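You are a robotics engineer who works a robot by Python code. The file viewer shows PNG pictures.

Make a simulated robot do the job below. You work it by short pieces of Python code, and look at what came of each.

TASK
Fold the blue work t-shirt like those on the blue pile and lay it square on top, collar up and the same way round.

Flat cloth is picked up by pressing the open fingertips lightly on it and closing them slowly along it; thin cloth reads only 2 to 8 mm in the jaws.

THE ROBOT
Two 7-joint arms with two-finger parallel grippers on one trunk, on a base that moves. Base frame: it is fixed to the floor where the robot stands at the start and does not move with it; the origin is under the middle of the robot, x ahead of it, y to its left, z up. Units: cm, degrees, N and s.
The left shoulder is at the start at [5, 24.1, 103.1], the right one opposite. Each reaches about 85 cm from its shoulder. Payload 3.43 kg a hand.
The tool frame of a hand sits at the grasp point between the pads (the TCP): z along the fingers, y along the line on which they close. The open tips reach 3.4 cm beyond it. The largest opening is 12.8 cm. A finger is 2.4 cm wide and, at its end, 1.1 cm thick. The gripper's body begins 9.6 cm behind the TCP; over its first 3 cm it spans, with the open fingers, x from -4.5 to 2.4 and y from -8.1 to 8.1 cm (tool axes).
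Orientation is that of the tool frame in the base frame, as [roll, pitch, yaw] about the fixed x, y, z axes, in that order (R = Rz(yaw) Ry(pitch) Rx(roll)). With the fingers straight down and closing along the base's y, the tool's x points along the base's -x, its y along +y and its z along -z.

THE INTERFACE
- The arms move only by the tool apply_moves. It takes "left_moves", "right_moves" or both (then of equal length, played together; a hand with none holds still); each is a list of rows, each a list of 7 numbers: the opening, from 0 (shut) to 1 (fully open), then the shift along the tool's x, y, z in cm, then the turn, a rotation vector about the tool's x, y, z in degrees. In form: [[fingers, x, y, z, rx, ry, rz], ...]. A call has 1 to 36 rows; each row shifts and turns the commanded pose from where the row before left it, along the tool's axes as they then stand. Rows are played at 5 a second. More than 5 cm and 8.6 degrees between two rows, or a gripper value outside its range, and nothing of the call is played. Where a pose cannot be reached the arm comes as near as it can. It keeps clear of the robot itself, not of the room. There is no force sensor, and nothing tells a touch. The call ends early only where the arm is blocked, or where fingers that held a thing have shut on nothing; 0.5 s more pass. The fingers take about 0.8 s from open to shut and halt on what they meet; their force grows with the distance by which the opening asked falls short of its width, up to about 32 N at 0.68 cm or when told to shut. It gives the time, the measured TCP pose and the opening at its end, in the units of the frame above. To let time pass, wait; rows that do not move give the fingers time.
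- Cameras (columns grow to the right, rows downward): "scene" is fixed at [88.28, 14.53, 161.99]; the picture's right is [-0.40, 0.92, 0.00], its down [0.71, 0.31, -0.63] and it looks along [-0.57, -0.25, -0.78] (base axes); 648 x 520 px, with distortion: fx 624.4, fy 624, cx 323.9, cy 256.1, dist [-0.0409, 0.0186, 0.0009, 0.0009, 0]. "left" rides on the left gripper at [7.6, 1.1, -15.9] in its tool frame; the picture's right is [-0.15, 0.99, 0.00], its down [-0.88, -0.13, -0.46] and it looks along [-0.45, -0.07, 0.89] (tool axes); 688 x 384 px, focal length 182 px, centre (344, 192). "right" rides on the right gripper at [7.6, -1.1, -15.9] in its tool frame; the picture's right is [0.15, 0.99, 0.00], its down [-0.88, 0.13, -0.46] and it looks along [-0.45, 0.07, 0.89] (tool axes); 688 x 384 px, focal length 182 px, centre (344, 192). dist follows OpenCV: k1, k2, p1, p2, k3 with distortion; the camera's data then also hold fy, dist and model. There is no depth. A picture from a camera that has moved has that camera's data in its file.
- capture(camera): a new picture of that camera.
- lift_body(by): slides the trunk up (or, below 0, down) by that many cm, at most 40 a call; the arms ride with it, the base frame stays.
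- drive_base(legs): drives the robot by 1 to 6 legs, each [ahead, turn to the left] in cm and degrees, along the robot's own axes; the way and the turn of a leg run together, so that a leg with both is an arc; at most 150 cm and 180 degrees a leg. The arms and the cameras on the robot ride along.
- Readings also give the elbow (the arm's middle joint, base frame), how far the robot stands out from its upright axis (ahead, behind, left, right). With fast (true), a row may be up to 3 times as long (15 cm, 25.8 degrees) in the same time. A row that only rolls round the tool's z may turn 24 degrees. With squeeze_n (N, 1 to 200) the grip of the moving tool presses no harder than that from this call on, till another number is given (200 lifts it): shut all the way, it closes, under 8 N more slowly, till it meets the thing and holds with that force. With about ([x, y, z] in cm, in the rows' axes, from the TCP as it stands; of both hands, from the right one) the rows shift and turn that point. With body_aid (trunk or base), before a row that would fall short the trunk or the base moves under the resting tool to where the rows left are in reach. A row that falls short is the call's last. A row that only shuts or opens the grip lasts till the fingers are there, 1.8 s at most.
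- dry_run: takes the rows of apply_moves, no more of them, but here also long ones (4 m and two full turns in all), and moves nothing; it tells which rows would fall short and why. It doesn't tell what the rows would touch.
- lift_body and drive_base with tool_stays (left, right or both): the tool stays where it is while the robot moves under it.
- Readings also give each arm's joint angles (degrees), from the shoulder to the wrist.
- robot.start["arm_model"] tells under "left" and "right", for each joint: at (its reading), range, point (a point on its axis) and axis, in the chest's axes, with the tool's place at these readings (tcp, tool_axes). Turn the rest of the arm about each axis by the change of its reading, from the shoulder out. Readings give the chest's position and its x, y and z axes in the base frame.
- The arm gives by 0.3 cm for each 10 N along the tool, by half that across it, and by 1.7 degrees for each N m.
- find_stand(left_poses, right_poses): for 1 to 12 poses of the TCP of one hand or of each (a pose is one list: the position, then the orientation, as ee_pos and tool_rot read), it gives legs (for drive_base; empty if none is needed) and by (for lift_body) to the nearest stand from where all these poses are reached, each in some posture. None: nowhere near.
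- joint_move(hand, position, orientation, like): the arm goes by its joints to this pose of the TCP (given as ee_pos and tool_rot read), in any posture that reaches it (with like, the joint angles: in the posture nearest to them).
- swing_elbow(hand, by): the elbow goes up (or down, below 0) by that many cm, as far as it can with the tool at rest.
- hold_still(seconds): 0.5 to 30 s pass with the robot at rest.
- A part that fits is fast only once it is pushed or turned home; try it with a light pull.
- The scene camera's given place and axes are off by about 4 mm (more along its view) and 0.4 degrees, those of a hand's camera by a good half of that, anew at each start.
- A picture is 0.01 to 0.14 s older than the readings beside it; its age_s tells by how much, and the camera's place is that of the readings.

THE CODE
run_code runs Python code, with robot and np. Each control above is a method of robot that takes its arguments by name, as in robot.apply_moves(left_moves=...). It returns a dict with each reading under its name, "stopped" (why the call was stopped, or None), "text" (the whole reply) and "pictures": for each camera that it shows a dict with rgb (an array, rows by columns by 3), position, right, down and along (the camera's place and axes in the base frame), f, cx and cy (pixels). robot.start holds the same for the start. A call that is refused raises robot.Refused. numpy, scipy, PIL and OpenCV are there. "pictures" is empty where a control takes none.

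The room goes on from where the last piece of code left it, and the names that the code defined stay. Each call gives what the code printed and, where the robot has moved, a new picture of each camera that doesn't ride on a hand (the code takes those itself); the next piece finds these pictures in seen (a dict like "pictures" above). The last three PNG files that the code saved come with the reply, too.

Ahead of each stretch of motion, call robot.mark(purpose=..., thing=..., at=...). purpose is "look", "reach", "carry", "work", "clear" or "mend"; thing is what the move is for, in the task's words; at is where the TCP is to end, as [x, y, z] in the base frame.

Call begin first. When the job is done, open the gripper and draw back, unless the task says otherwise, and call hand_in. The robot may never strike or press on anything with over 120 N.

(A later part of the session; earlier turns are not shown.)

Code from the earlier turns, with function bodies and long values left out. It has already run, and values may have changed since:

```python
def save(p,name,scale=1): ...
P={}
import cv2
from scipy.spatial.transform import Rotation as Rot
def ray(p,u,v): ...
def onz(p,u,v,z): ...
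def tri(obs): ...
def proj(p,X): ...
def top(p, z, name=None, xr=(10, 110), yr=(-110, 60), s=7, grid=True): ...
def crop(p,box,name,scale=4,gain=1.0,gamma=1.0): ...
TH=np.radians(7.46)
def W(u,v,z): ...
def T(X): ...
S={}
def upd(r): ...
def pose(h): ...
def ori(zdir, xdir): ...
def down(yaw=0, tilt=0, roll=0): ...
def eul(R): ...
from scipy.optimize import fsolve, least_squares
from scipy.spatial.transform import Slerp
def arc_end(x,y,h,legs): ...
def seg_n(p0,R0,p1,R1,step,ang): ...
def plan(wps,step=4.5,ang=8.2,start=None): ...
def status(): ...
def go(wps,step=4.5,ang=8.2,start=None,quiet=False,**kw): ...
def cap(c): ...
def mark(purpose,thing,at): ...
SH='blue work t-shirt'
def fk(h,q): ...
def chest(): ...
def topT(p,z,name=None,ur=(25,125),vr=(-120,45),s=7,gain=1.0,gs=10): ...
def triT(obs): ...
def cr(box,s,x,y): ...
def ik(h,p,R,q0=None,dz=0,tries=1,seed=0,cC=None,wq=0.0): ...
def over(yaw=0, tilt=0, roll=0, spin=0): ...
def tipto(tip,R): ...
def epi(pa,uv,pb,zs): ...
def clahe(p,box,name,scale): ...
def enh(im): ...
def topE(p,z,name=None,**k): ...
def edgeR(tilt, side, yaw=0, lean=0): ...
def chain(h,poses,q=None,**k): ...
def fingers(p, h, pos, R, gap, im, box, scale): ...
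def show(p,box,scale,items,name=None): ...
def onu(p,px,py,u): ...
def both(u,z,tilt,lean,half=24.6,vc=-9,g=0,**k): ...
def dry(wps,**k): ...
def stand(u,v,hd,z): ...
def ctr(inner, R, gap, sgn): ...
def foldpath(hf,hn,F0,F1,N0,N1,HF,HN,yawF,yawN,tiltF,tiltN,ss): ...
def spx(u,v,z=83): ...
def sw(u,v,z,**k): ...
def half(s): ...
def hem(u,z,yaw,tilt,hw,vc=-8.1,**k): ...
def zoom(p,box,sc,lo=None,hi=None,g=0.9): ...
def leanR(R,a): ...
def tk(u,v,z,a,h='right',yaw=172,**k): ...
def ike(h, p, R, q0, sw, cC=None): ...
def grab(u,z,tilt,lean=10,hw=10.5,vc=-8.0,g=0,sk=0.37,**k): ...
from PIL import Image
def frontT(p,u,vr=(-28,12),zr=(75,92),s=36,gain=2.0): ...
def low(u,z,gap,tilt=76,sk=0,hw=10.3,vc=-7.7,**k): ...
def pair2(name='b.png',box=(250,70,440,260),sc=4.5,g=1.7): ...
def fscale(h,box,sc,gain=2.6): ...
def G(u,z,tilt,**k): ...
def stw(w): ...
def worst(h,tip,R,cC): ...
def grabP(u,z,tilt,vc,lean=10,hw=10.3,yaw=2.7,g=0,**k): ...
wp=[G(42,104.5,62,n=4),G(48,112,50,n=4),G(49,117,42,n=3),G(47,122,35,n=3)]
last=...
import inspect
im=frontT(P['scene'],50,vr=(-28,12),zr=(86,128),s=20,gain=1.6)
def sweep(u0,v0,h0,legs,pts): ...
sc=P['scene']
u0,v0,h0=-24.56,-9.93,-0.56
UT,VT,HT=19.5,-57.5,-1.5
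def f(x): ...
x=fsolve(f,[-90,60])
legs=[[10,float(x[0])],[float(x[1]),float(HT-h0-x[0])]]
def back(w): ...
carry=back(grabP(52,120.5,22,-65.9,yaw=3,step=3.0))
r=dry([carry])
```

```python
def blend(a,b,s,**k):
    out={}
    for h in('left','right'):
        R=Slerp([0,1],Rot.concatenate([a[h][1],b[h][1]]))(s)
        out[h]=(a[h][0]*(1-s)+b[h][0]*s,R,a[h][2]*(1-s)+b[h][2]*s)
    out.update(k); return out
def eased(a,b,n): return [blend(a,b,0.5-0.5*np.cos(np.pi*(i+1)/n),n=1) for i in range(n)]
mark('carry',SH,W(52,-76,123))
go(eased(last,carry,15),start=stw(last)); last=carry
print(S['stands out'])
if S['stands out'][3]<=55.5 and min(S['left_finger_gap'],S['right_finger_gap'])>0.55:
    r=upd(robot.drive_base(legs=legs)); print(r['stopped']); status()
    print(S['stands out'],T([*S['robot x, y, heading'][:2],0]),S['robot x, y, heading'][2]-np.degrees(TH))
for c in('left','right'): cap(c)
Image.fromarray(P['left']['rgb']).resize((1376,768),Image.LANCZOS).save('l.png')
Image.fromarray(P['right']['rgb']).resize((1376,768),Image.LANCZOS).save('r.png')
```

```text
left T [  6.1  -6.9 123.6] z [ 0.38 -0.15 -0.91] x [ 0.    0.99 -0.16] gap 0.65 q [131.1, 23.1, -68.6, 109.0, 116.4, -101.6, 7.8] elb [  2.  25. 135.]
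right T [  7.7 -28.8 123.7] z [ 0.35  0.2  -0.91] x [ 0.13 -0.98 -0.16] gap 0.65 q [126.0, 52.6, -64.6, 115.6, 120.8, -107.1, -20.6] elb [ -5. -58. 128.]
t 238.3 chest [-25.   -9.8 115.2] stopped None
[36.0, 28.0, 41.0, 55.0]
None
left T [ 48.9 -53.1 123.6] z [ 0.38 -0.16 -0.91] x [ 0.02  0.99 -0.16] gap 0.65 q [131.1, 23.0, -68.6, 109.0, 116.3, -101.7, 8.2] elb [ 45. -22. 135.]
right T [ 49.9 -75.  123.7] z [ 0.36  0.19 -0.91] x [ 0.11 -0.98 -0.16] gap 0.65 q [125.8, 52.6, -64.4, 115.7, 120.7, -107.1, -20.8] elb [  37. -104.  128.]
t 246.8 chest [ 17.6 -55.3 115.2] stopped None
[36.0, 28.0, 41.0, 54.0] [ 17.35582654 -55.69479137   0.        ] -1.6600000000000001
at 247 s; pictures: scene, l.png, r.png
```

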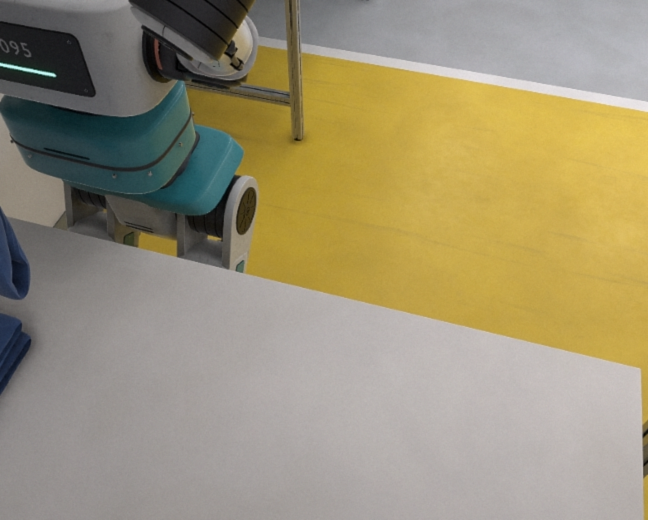

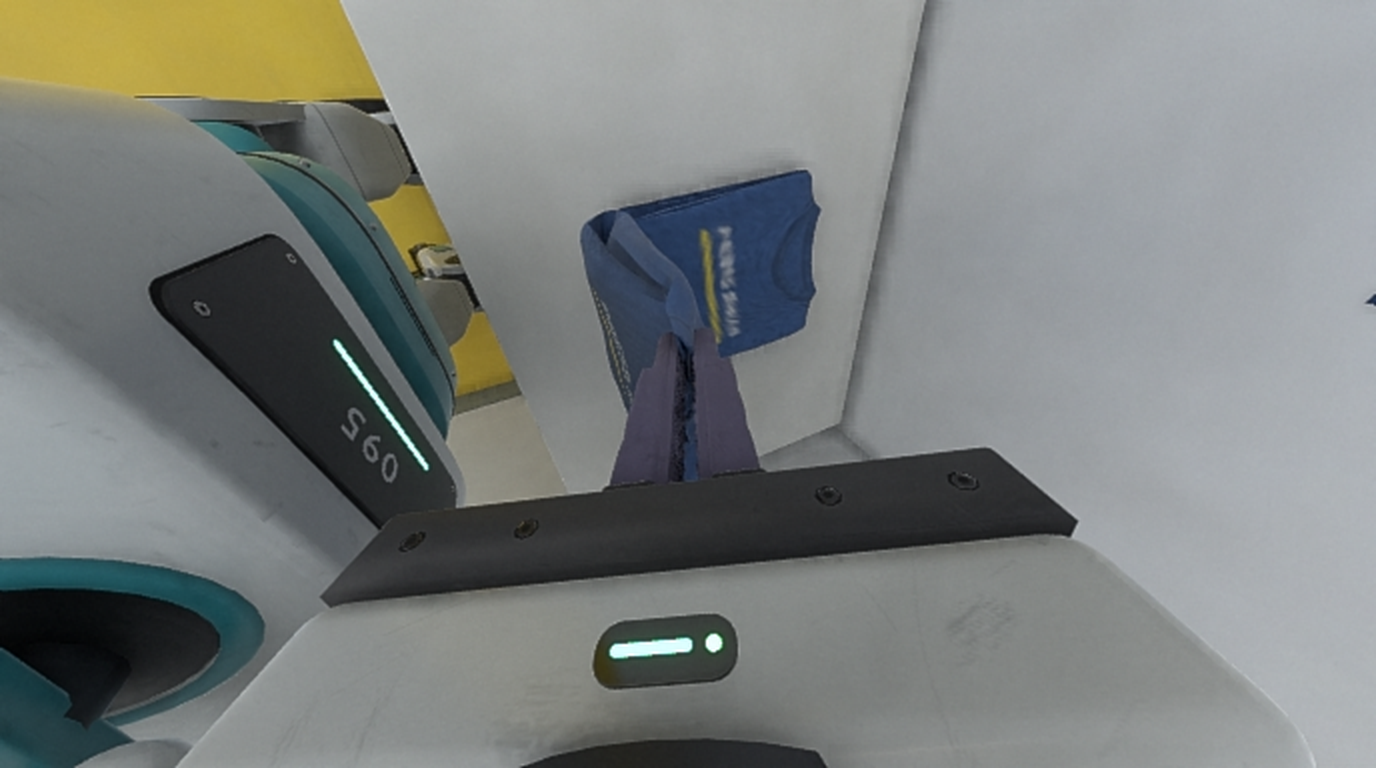

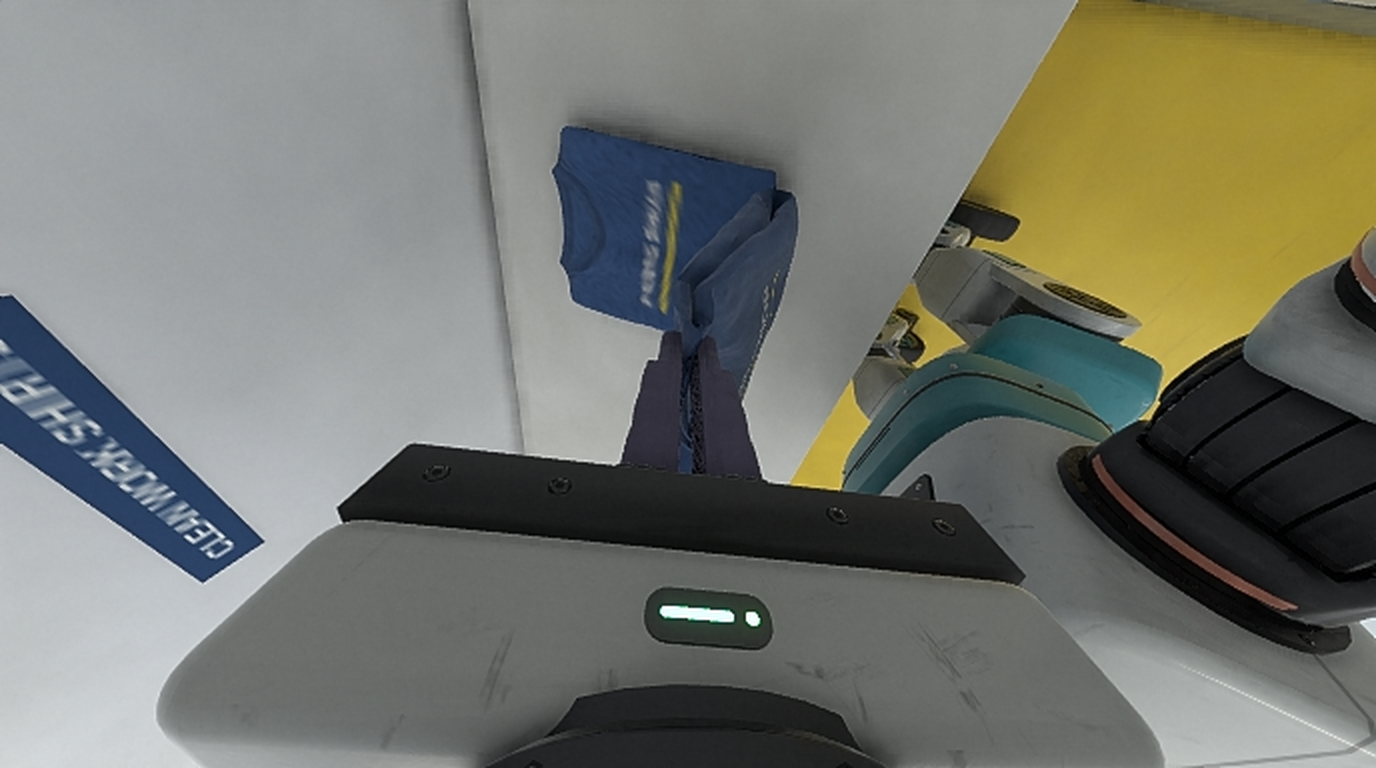

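```python
for h in('left','right','scene'): cap(h)
Pq={h:P[h] for h in P}
Image.fromarray(np.hstack([topT(P[h],85.5,None,ur=(46,96),vr=(-88,-44),s=18,gain=1.9,gs=5) for h in('left','right')])).save('a.png')
crop(P['left'],(280,75,420,190),'l.png',9,1.9); crop(P['right'],(270,55,410,175),'r.png',9,2.1)
print(T(P['left']['position']),T(P['right']['position']))
for t in(5,10,14):
    r=dry([grabP(53,114,18,-65.9,yaw=3),grabP(62,109,15,-65.9,yaw=3),grabP(72,102.5,12,-65.9,yaw=3),grabP(84.5,89.5,t,-65.9,yaw=3)])
```

```text
[ 44.07153546 -43.06650975 137.3       ] [ 46.13104044 -85.41232937 137.41      ]
13 13 rows: every row is in reach
13 13 rows: every row is in reach
12 12 rows: every row is in reach
at 250 s; pictures: scene, a.png, l.png, r.png
```

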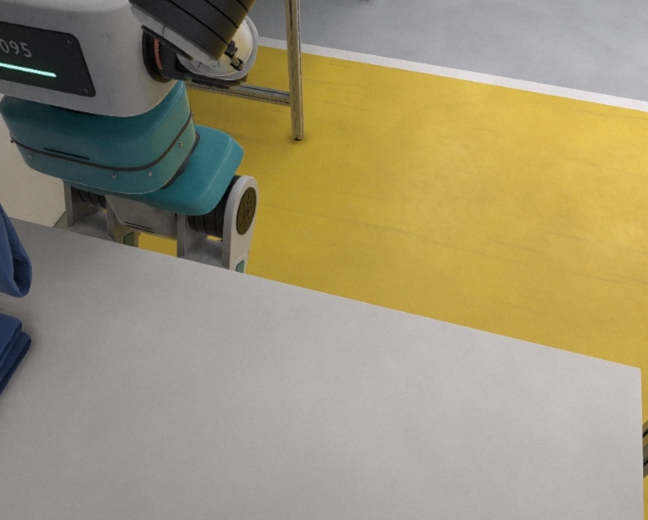

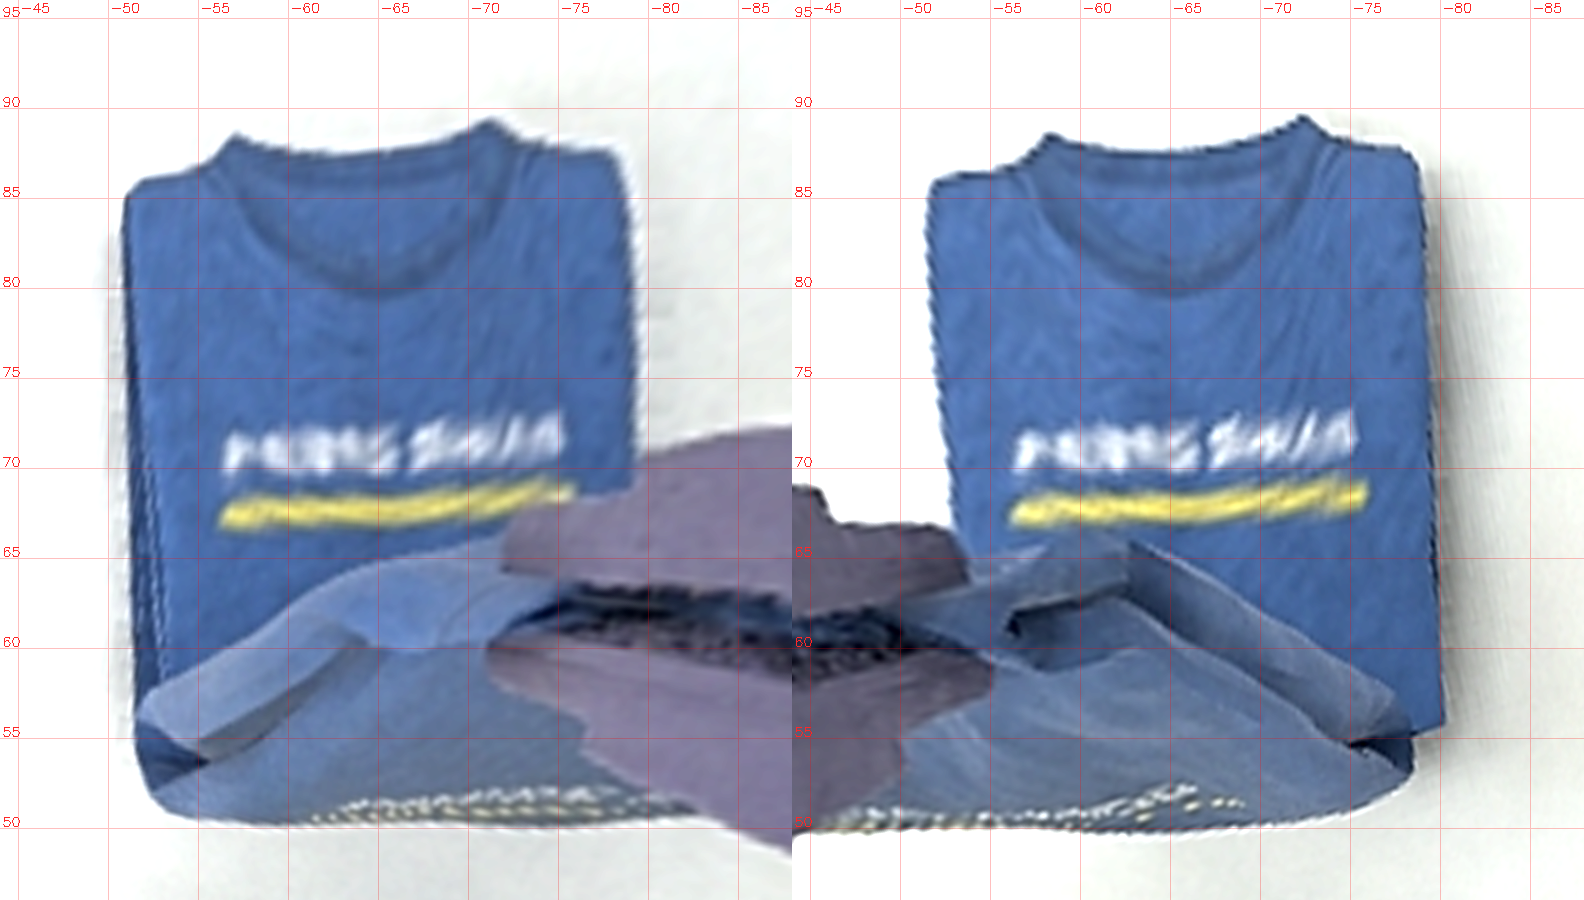

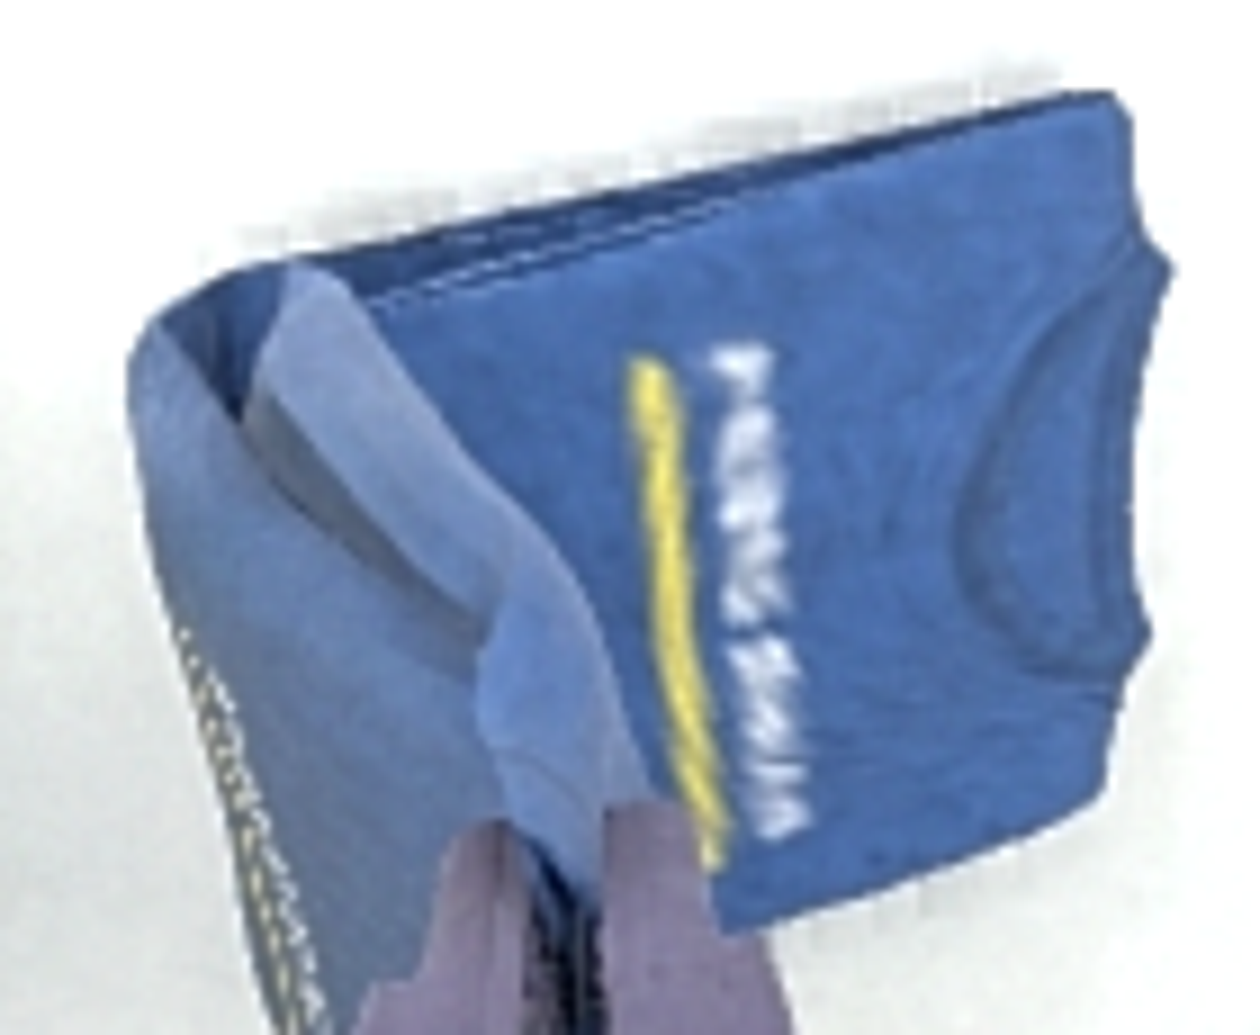

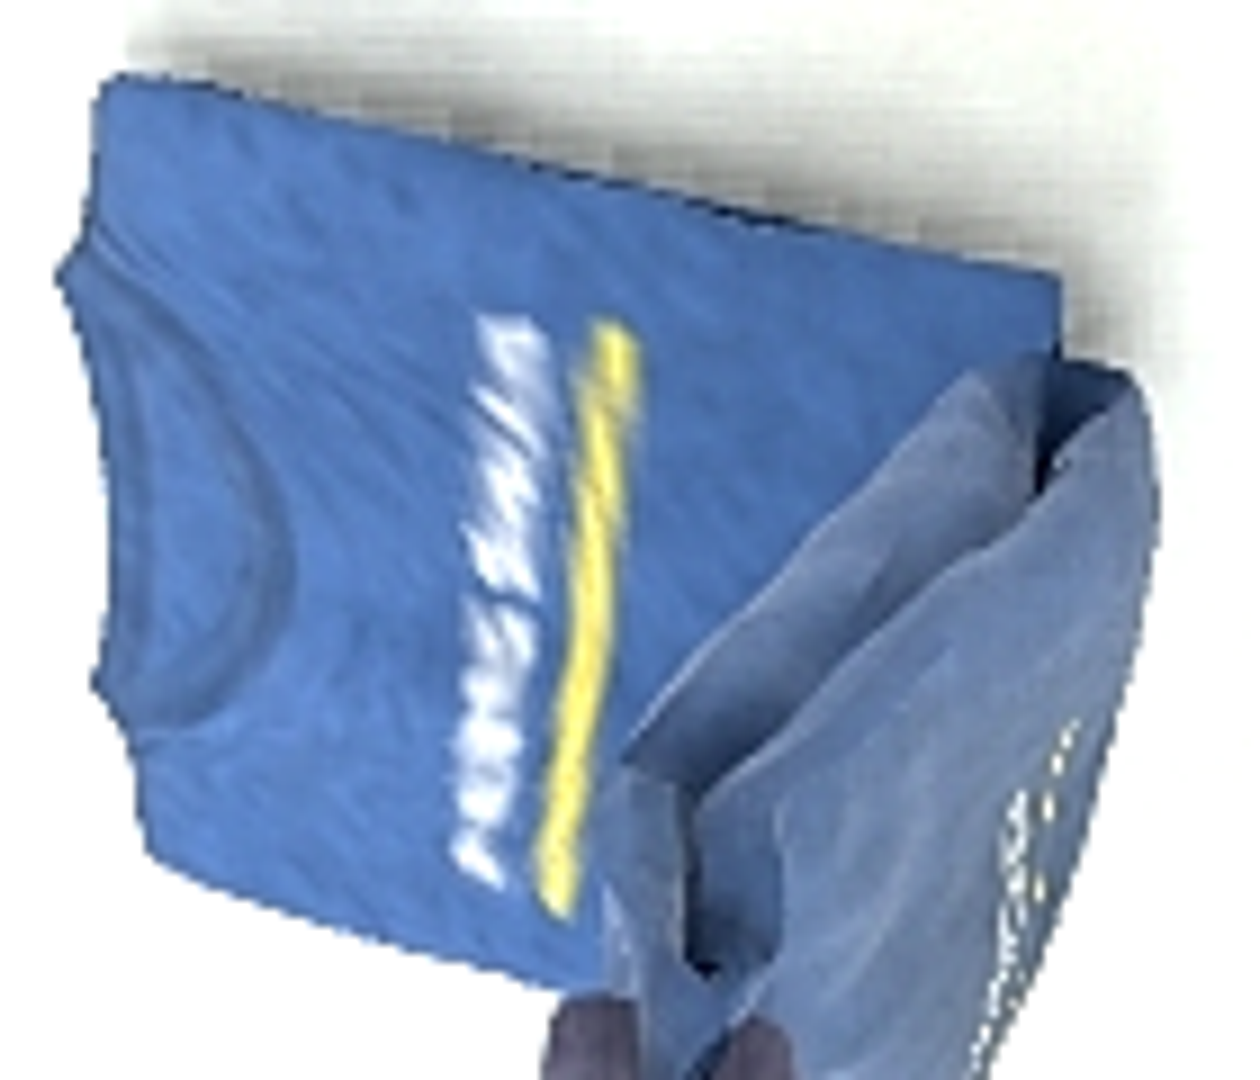

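```python
YW=3.3
def GP(u,z,t,vc=-65.8,**k):
    k.setdefault('yaw',YW); return grabP(u,z,t,vc,**k)
wp=[GP(52,117.5,21,-65.2,n=3),GP(52.8,114.8,20,-65.85,n=3),GP(54.3,113.3,19,-65.85,n=2),GP(57.5,111.6,18,-65.85,n=2),GP(62,108.6,16,-65.8,n=3),GP(67,104.2,14,-65.7,n=3)]
r=dry(wp)
def tv(name='a.png',z=86.5,ur=(46,96),vr=(-88,-44),gain=1.9):
    Image.fromarray(np.hstack([topT(P[h],z,None,ur=ur,vr=vr,s=18,gain=gain,gs=5) for h in('left','right')])).save(name)
if 'every row' in r['text']:
    mark('carry',SH,wp[-1]['right'][0])
    go(wp); last=wp[-1]; print(S['stands out'])
    for h in('left','right','scene'): cap(h)
    tv(z=85.5)
    pair2('b.png',box=(200,20,480,260),sc=3.1,g=1.9)
    crop(P['scene'],(0,220,110,430),'c.png',5,1.8)
```

```text
16 16 rows: every row is in reach
left T [ 65.5 -55.  107.5] z [ 0.25 -0.16 -0.95] x [-0.01  0.99 -0.17] gap 0.65 q [107.6, 21.7, -84.6, 95.8, 95.5, -87.5, -10.6] elb [ 52. -23. 124.]
right T [ 66.8 -76.6 107.4] z [ 0.23  0.19 -0.95] x [ 0.1  -0.98 -0.17] gap 0.65 q [100.9, 48.8, -77.4, 100.5, 97.3, -92.1, -42.6] elb [  43. -102.  120.]
t 254.5 chest [ 17.6 -55.3 115.2] stopped None
[54.0, 28.0, 40.0, 53.0]
at 255 s; pictures: scene, a.png, b.png, c.png
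```

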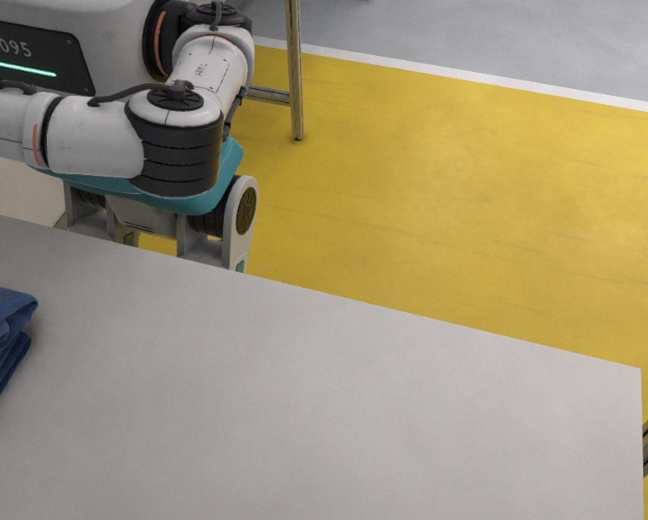

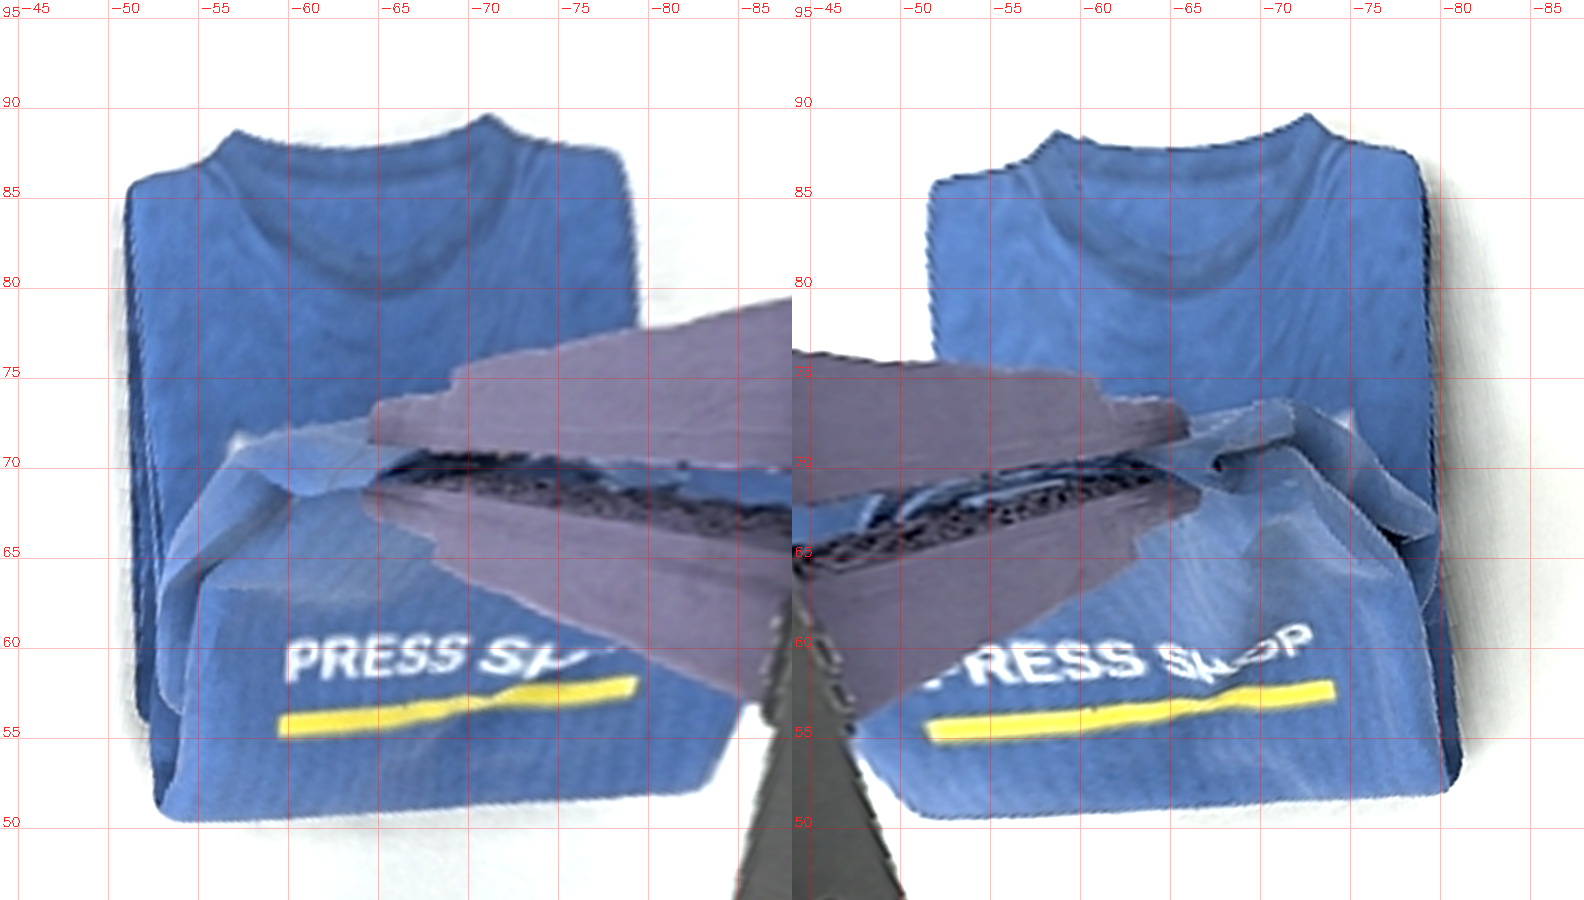

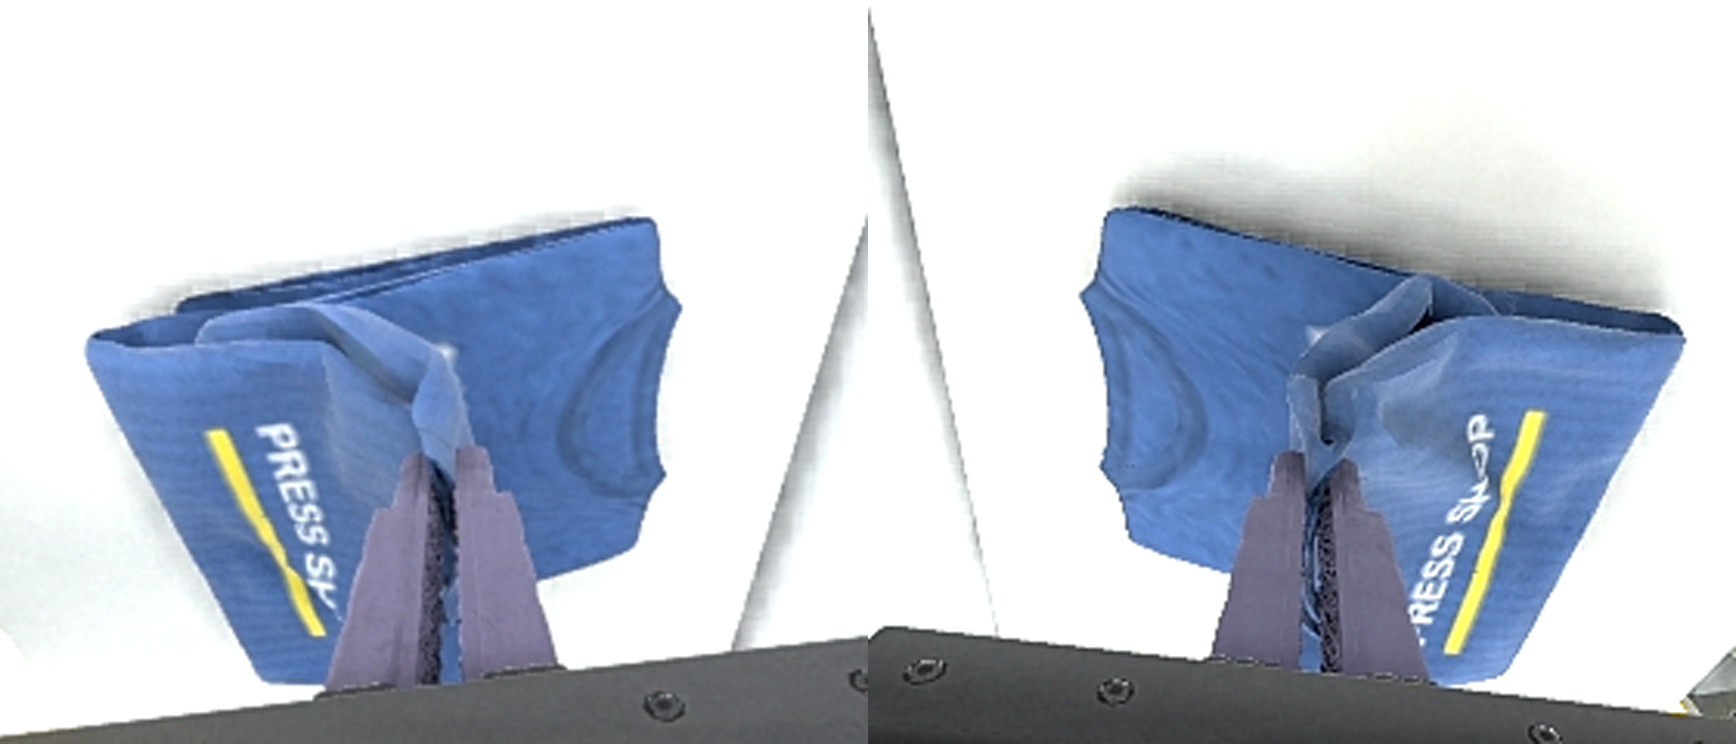

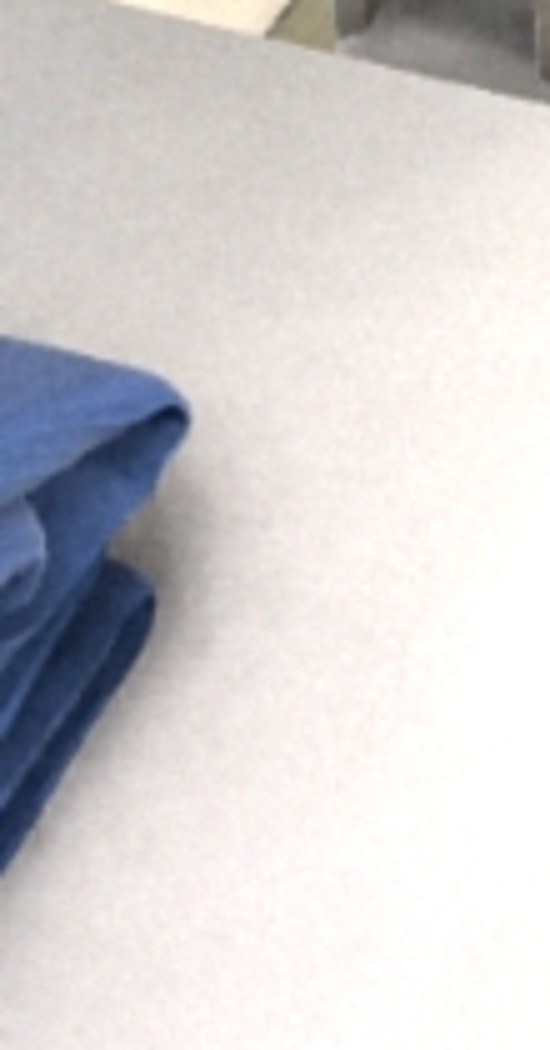

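```python
Pm={h:P[h] for h in P}
crop(P['left'],(220,100,370,185),'l.png',10,2.0); crop(P['right'],(325,90,475,175),'r.png',10,2.2)
crop(P['scene'],(0,275,60,385),'c.png',9,2.4)
print(T(P['left']['position']),T(P['right']['position']))
print(triT([(P['scene'],38,303),(P['left'],228.5,130)]))
```

```text
[ 62.6161978  -44.77873014 121.69      ] [ 64.91248876 -86.93367703 121.59      ]
(array([ 50.7, -53.1,  85.2]), [0.12, 0.12])
at 255 s; pictures: l.png, r.png, c.png
```

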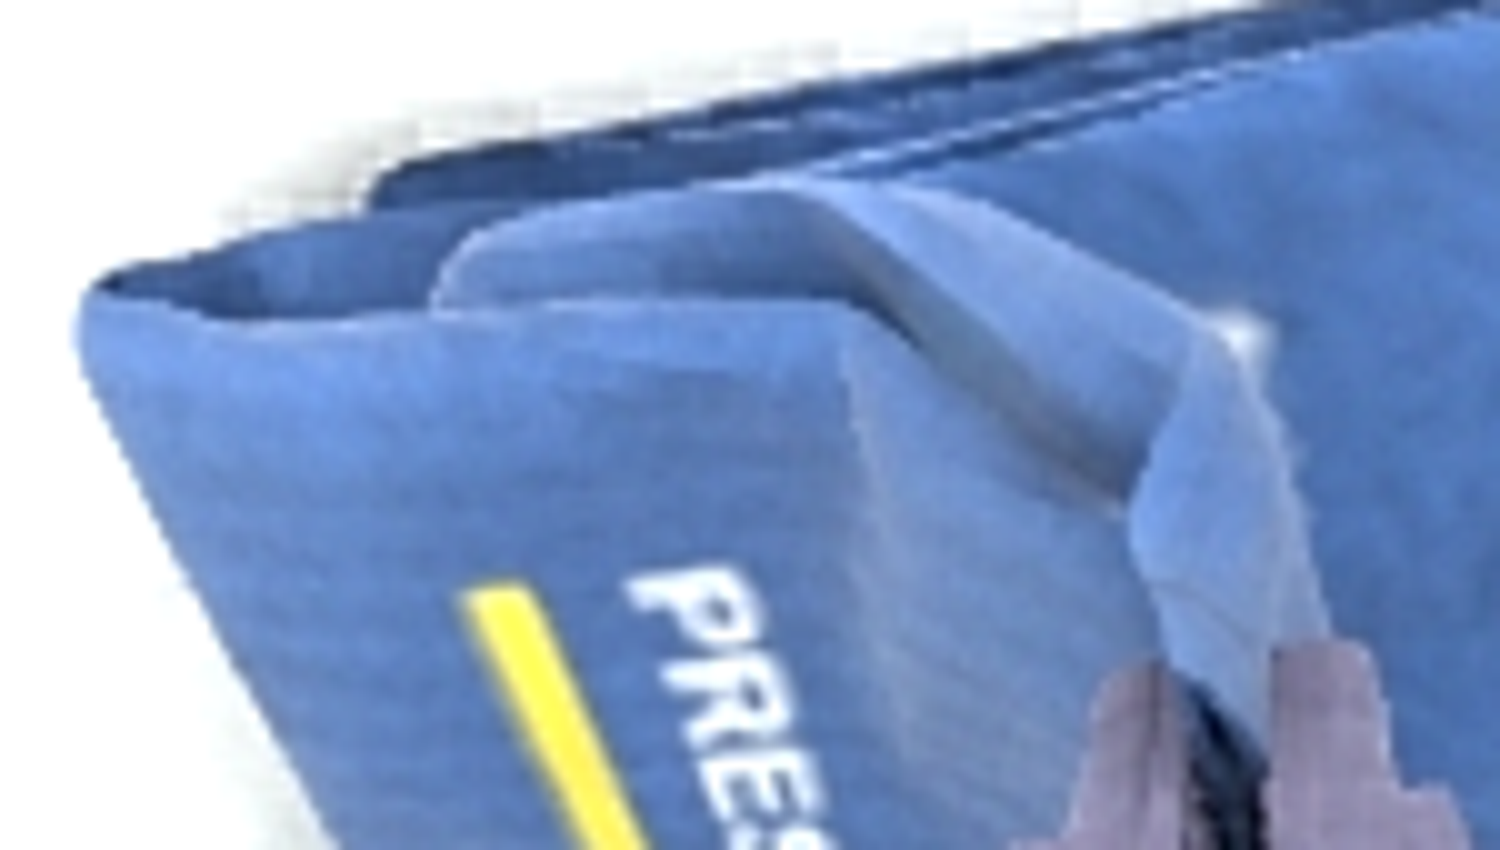

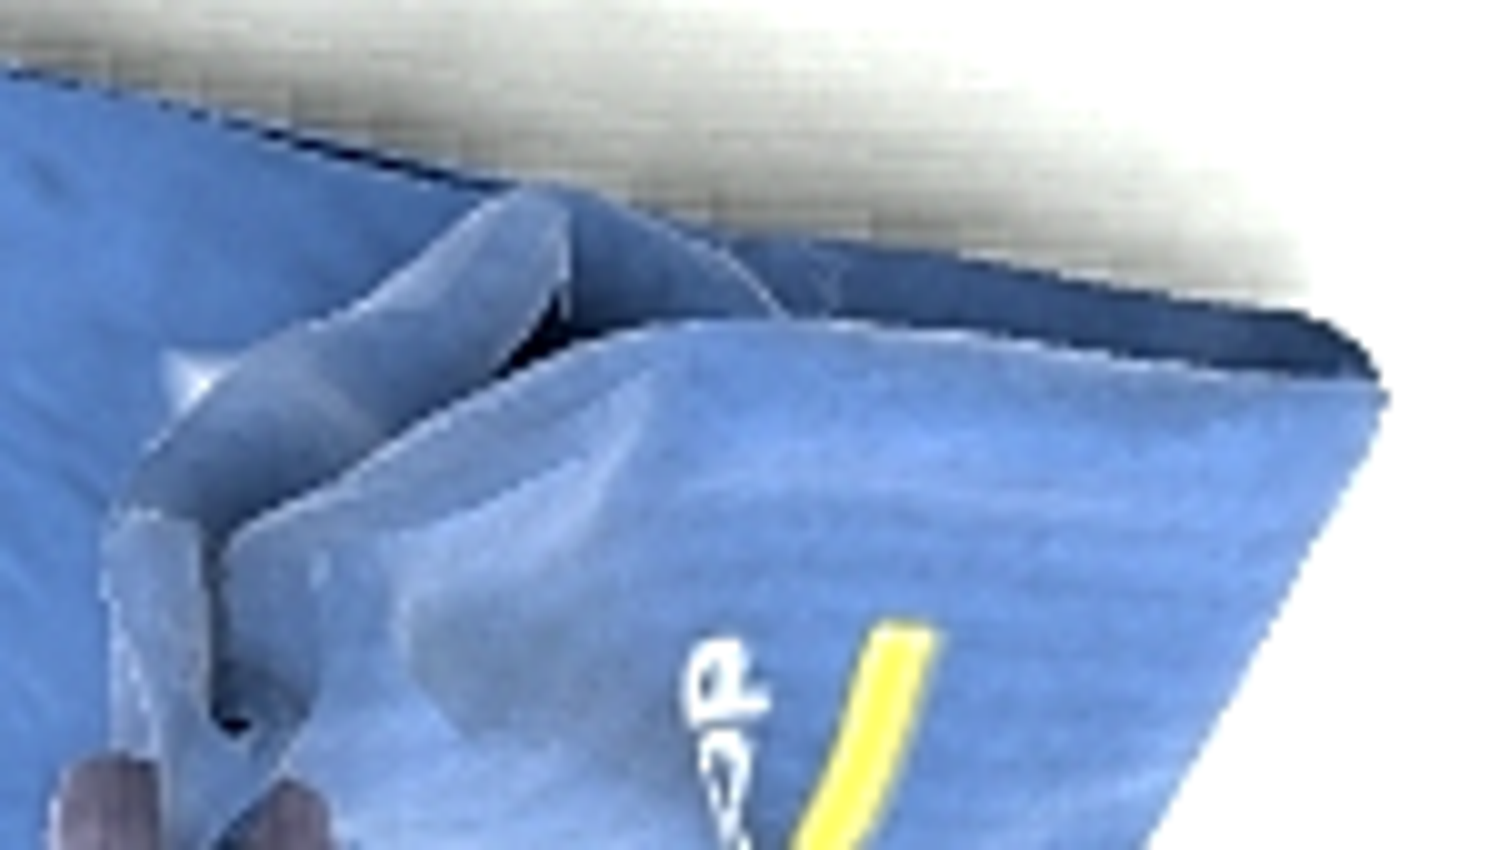

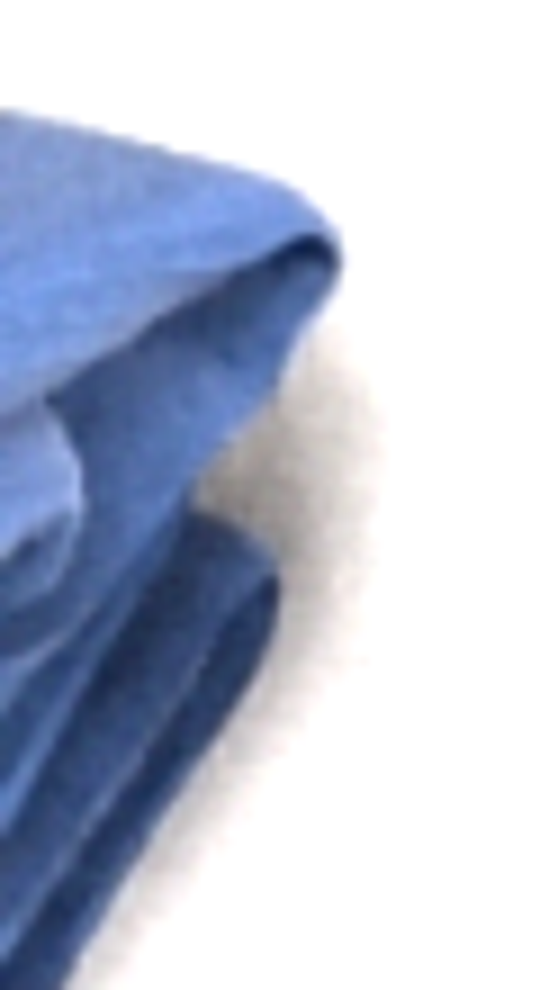

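```python
wp=[GP(70.5,107,13,-65.7,n=5)]
mark('mend',SH,wp[-1]['right'][0])
go(wp,start=stw(last)); last=wp[-1]
def look3():
    for h in('left','right','scene'): cap(h)
    tv(z=86.5)
    pair2('b.png',box=(200,20,480,260),sc=3.1,g=1.9)
    crop(P['scene'],(0,240,90,410),'c.png',5,2.0)
look3()
```

```text
left T [ 69.  -55.  110.3] z [ 0.23 -0.16 -0.96] x [-0.02  0.98 -0.17] gap 0.65 q [109.6, 18.3, -84.5, 83.7, 98.3, -89.6, -18.7] elb [ 52. -24. 125.]
right T [ 70.3 -76.6 110.3] z [ 0.21  0.18 -0.96] x [ 0.09 -0.98 -0.17] gap 0.65 q [104.4, 42.2, -78.4, 87.4, 98.7, -95.2, -48.2] elb [  45. -100.  122.]
t 256.9 chest [ 17.6 -55.3 115.2] stopped None
at 258 s; pictures: scene, a.png, b.png, c.png
```

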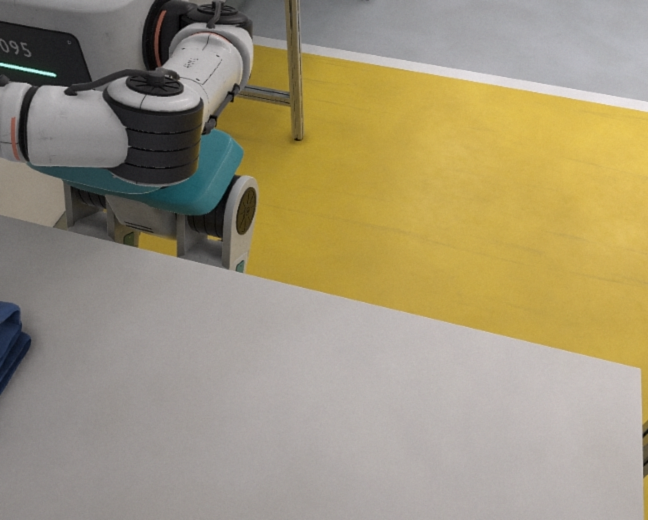

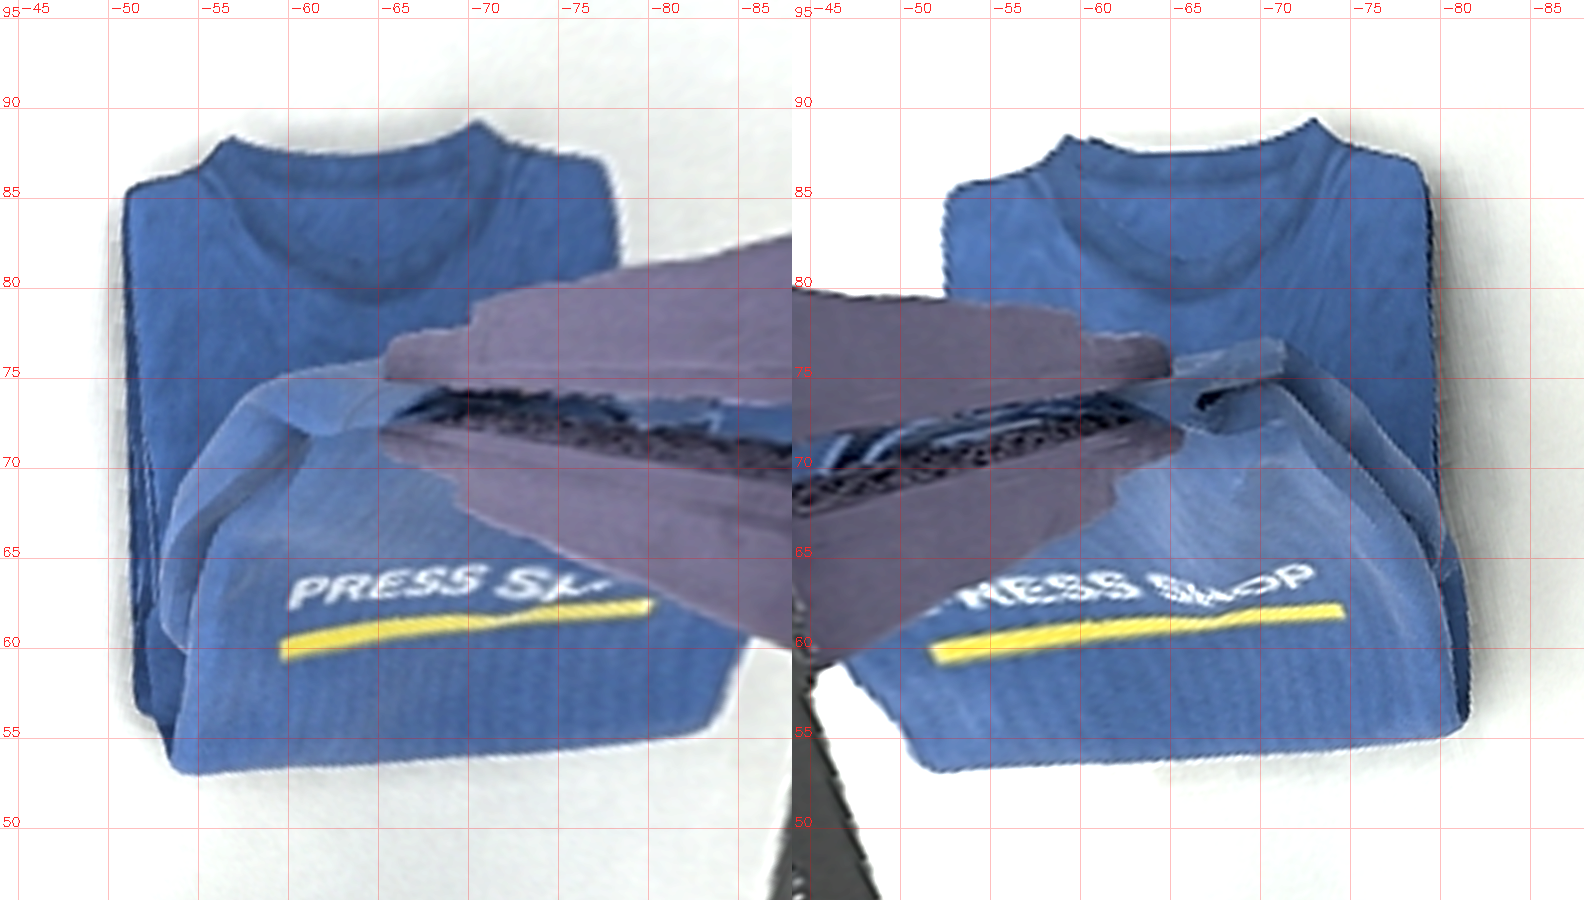

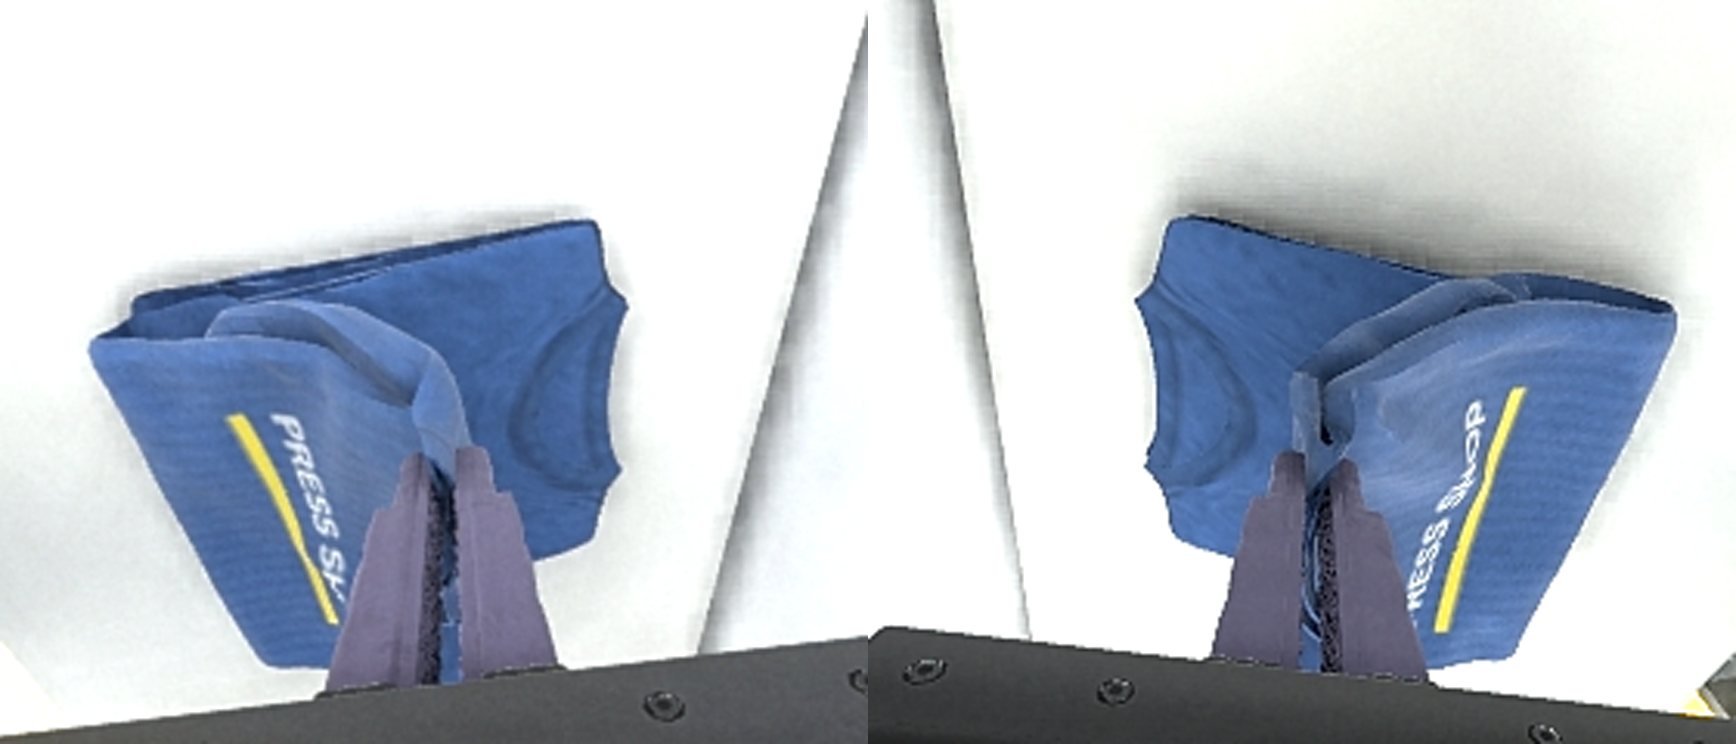

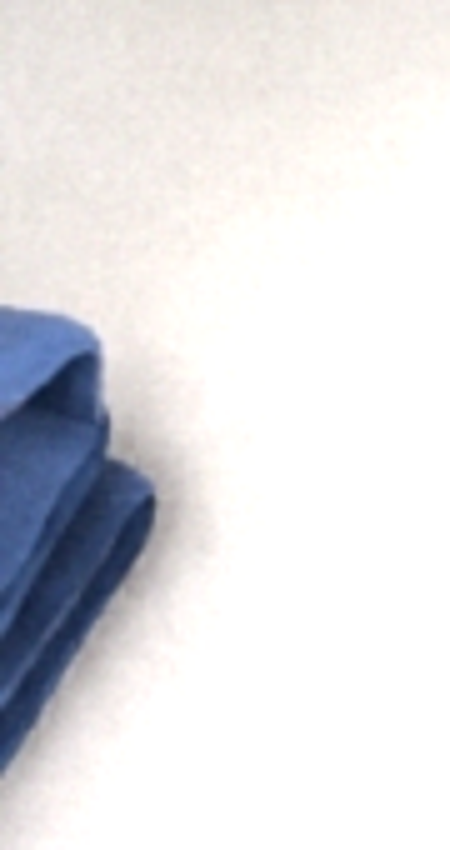

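```python
def bar(p):
    a=p['rgb'].astype(float); m=(a[...,0]-a[...,2]>35)&(a[...,1]-a[...,2]>30)
    n,lab,st_,ce=cv2.connectedComponentsWithStats(m.astype(np.uint8))
    c=[i for i in range(1,n) if 40<st_[i,4]<900 and 200<ce[i,0]<490 and 90<ce[i,1]<260]
    ys,xs=np.nonzero(np.isin(lab,c)); X=np.c_[xs,ys].astype(float)
    d=np.linalg.svd(X-X.mean(0))[2][0]; d*=np.sign(d[1]); s=(X-X.mean(0))@d
    return X[s<s.min()+1.5].mean(0),X[s>s.max()-1.5].mean(0)
def bar3(D):
    l=bar(D['left']); r=bar(D['right'])
    return triT([(D['left'],*l[0]),(D['right'],*r[1])]),triT([(D['left'],*l[1]),(D['right'],*r[0])])
print('before',bar3(Pm)); print('now',bar3(P)); print('pile',bar3(Pq) if False else '')
crop(P['left'],(220,100,370,185),'l.png',10,2.0); crop(P['right'],(325,90,475,175),'r.png',10,2.2)
print(triT([(P['scene'],17,305),(P['left'],229,131)]))
```

```text
before ((array([ 56.8, -57.4,  91.1]), [0.06, 0.06]), (array([ 58.4, -75.3,  89.3]), [0.02, 0.02]))
now ((array([ 54.3, -60.5,  96.9]), [8.32, 8.32]), (array([ 61.3, -73.1,  83.5]), [0.3, 0.3]))
pile 
(array([ 53.8, -53.2,  88.8]), [0.26, 0.26])
at 258 s; pictures: l.png, r.png
```

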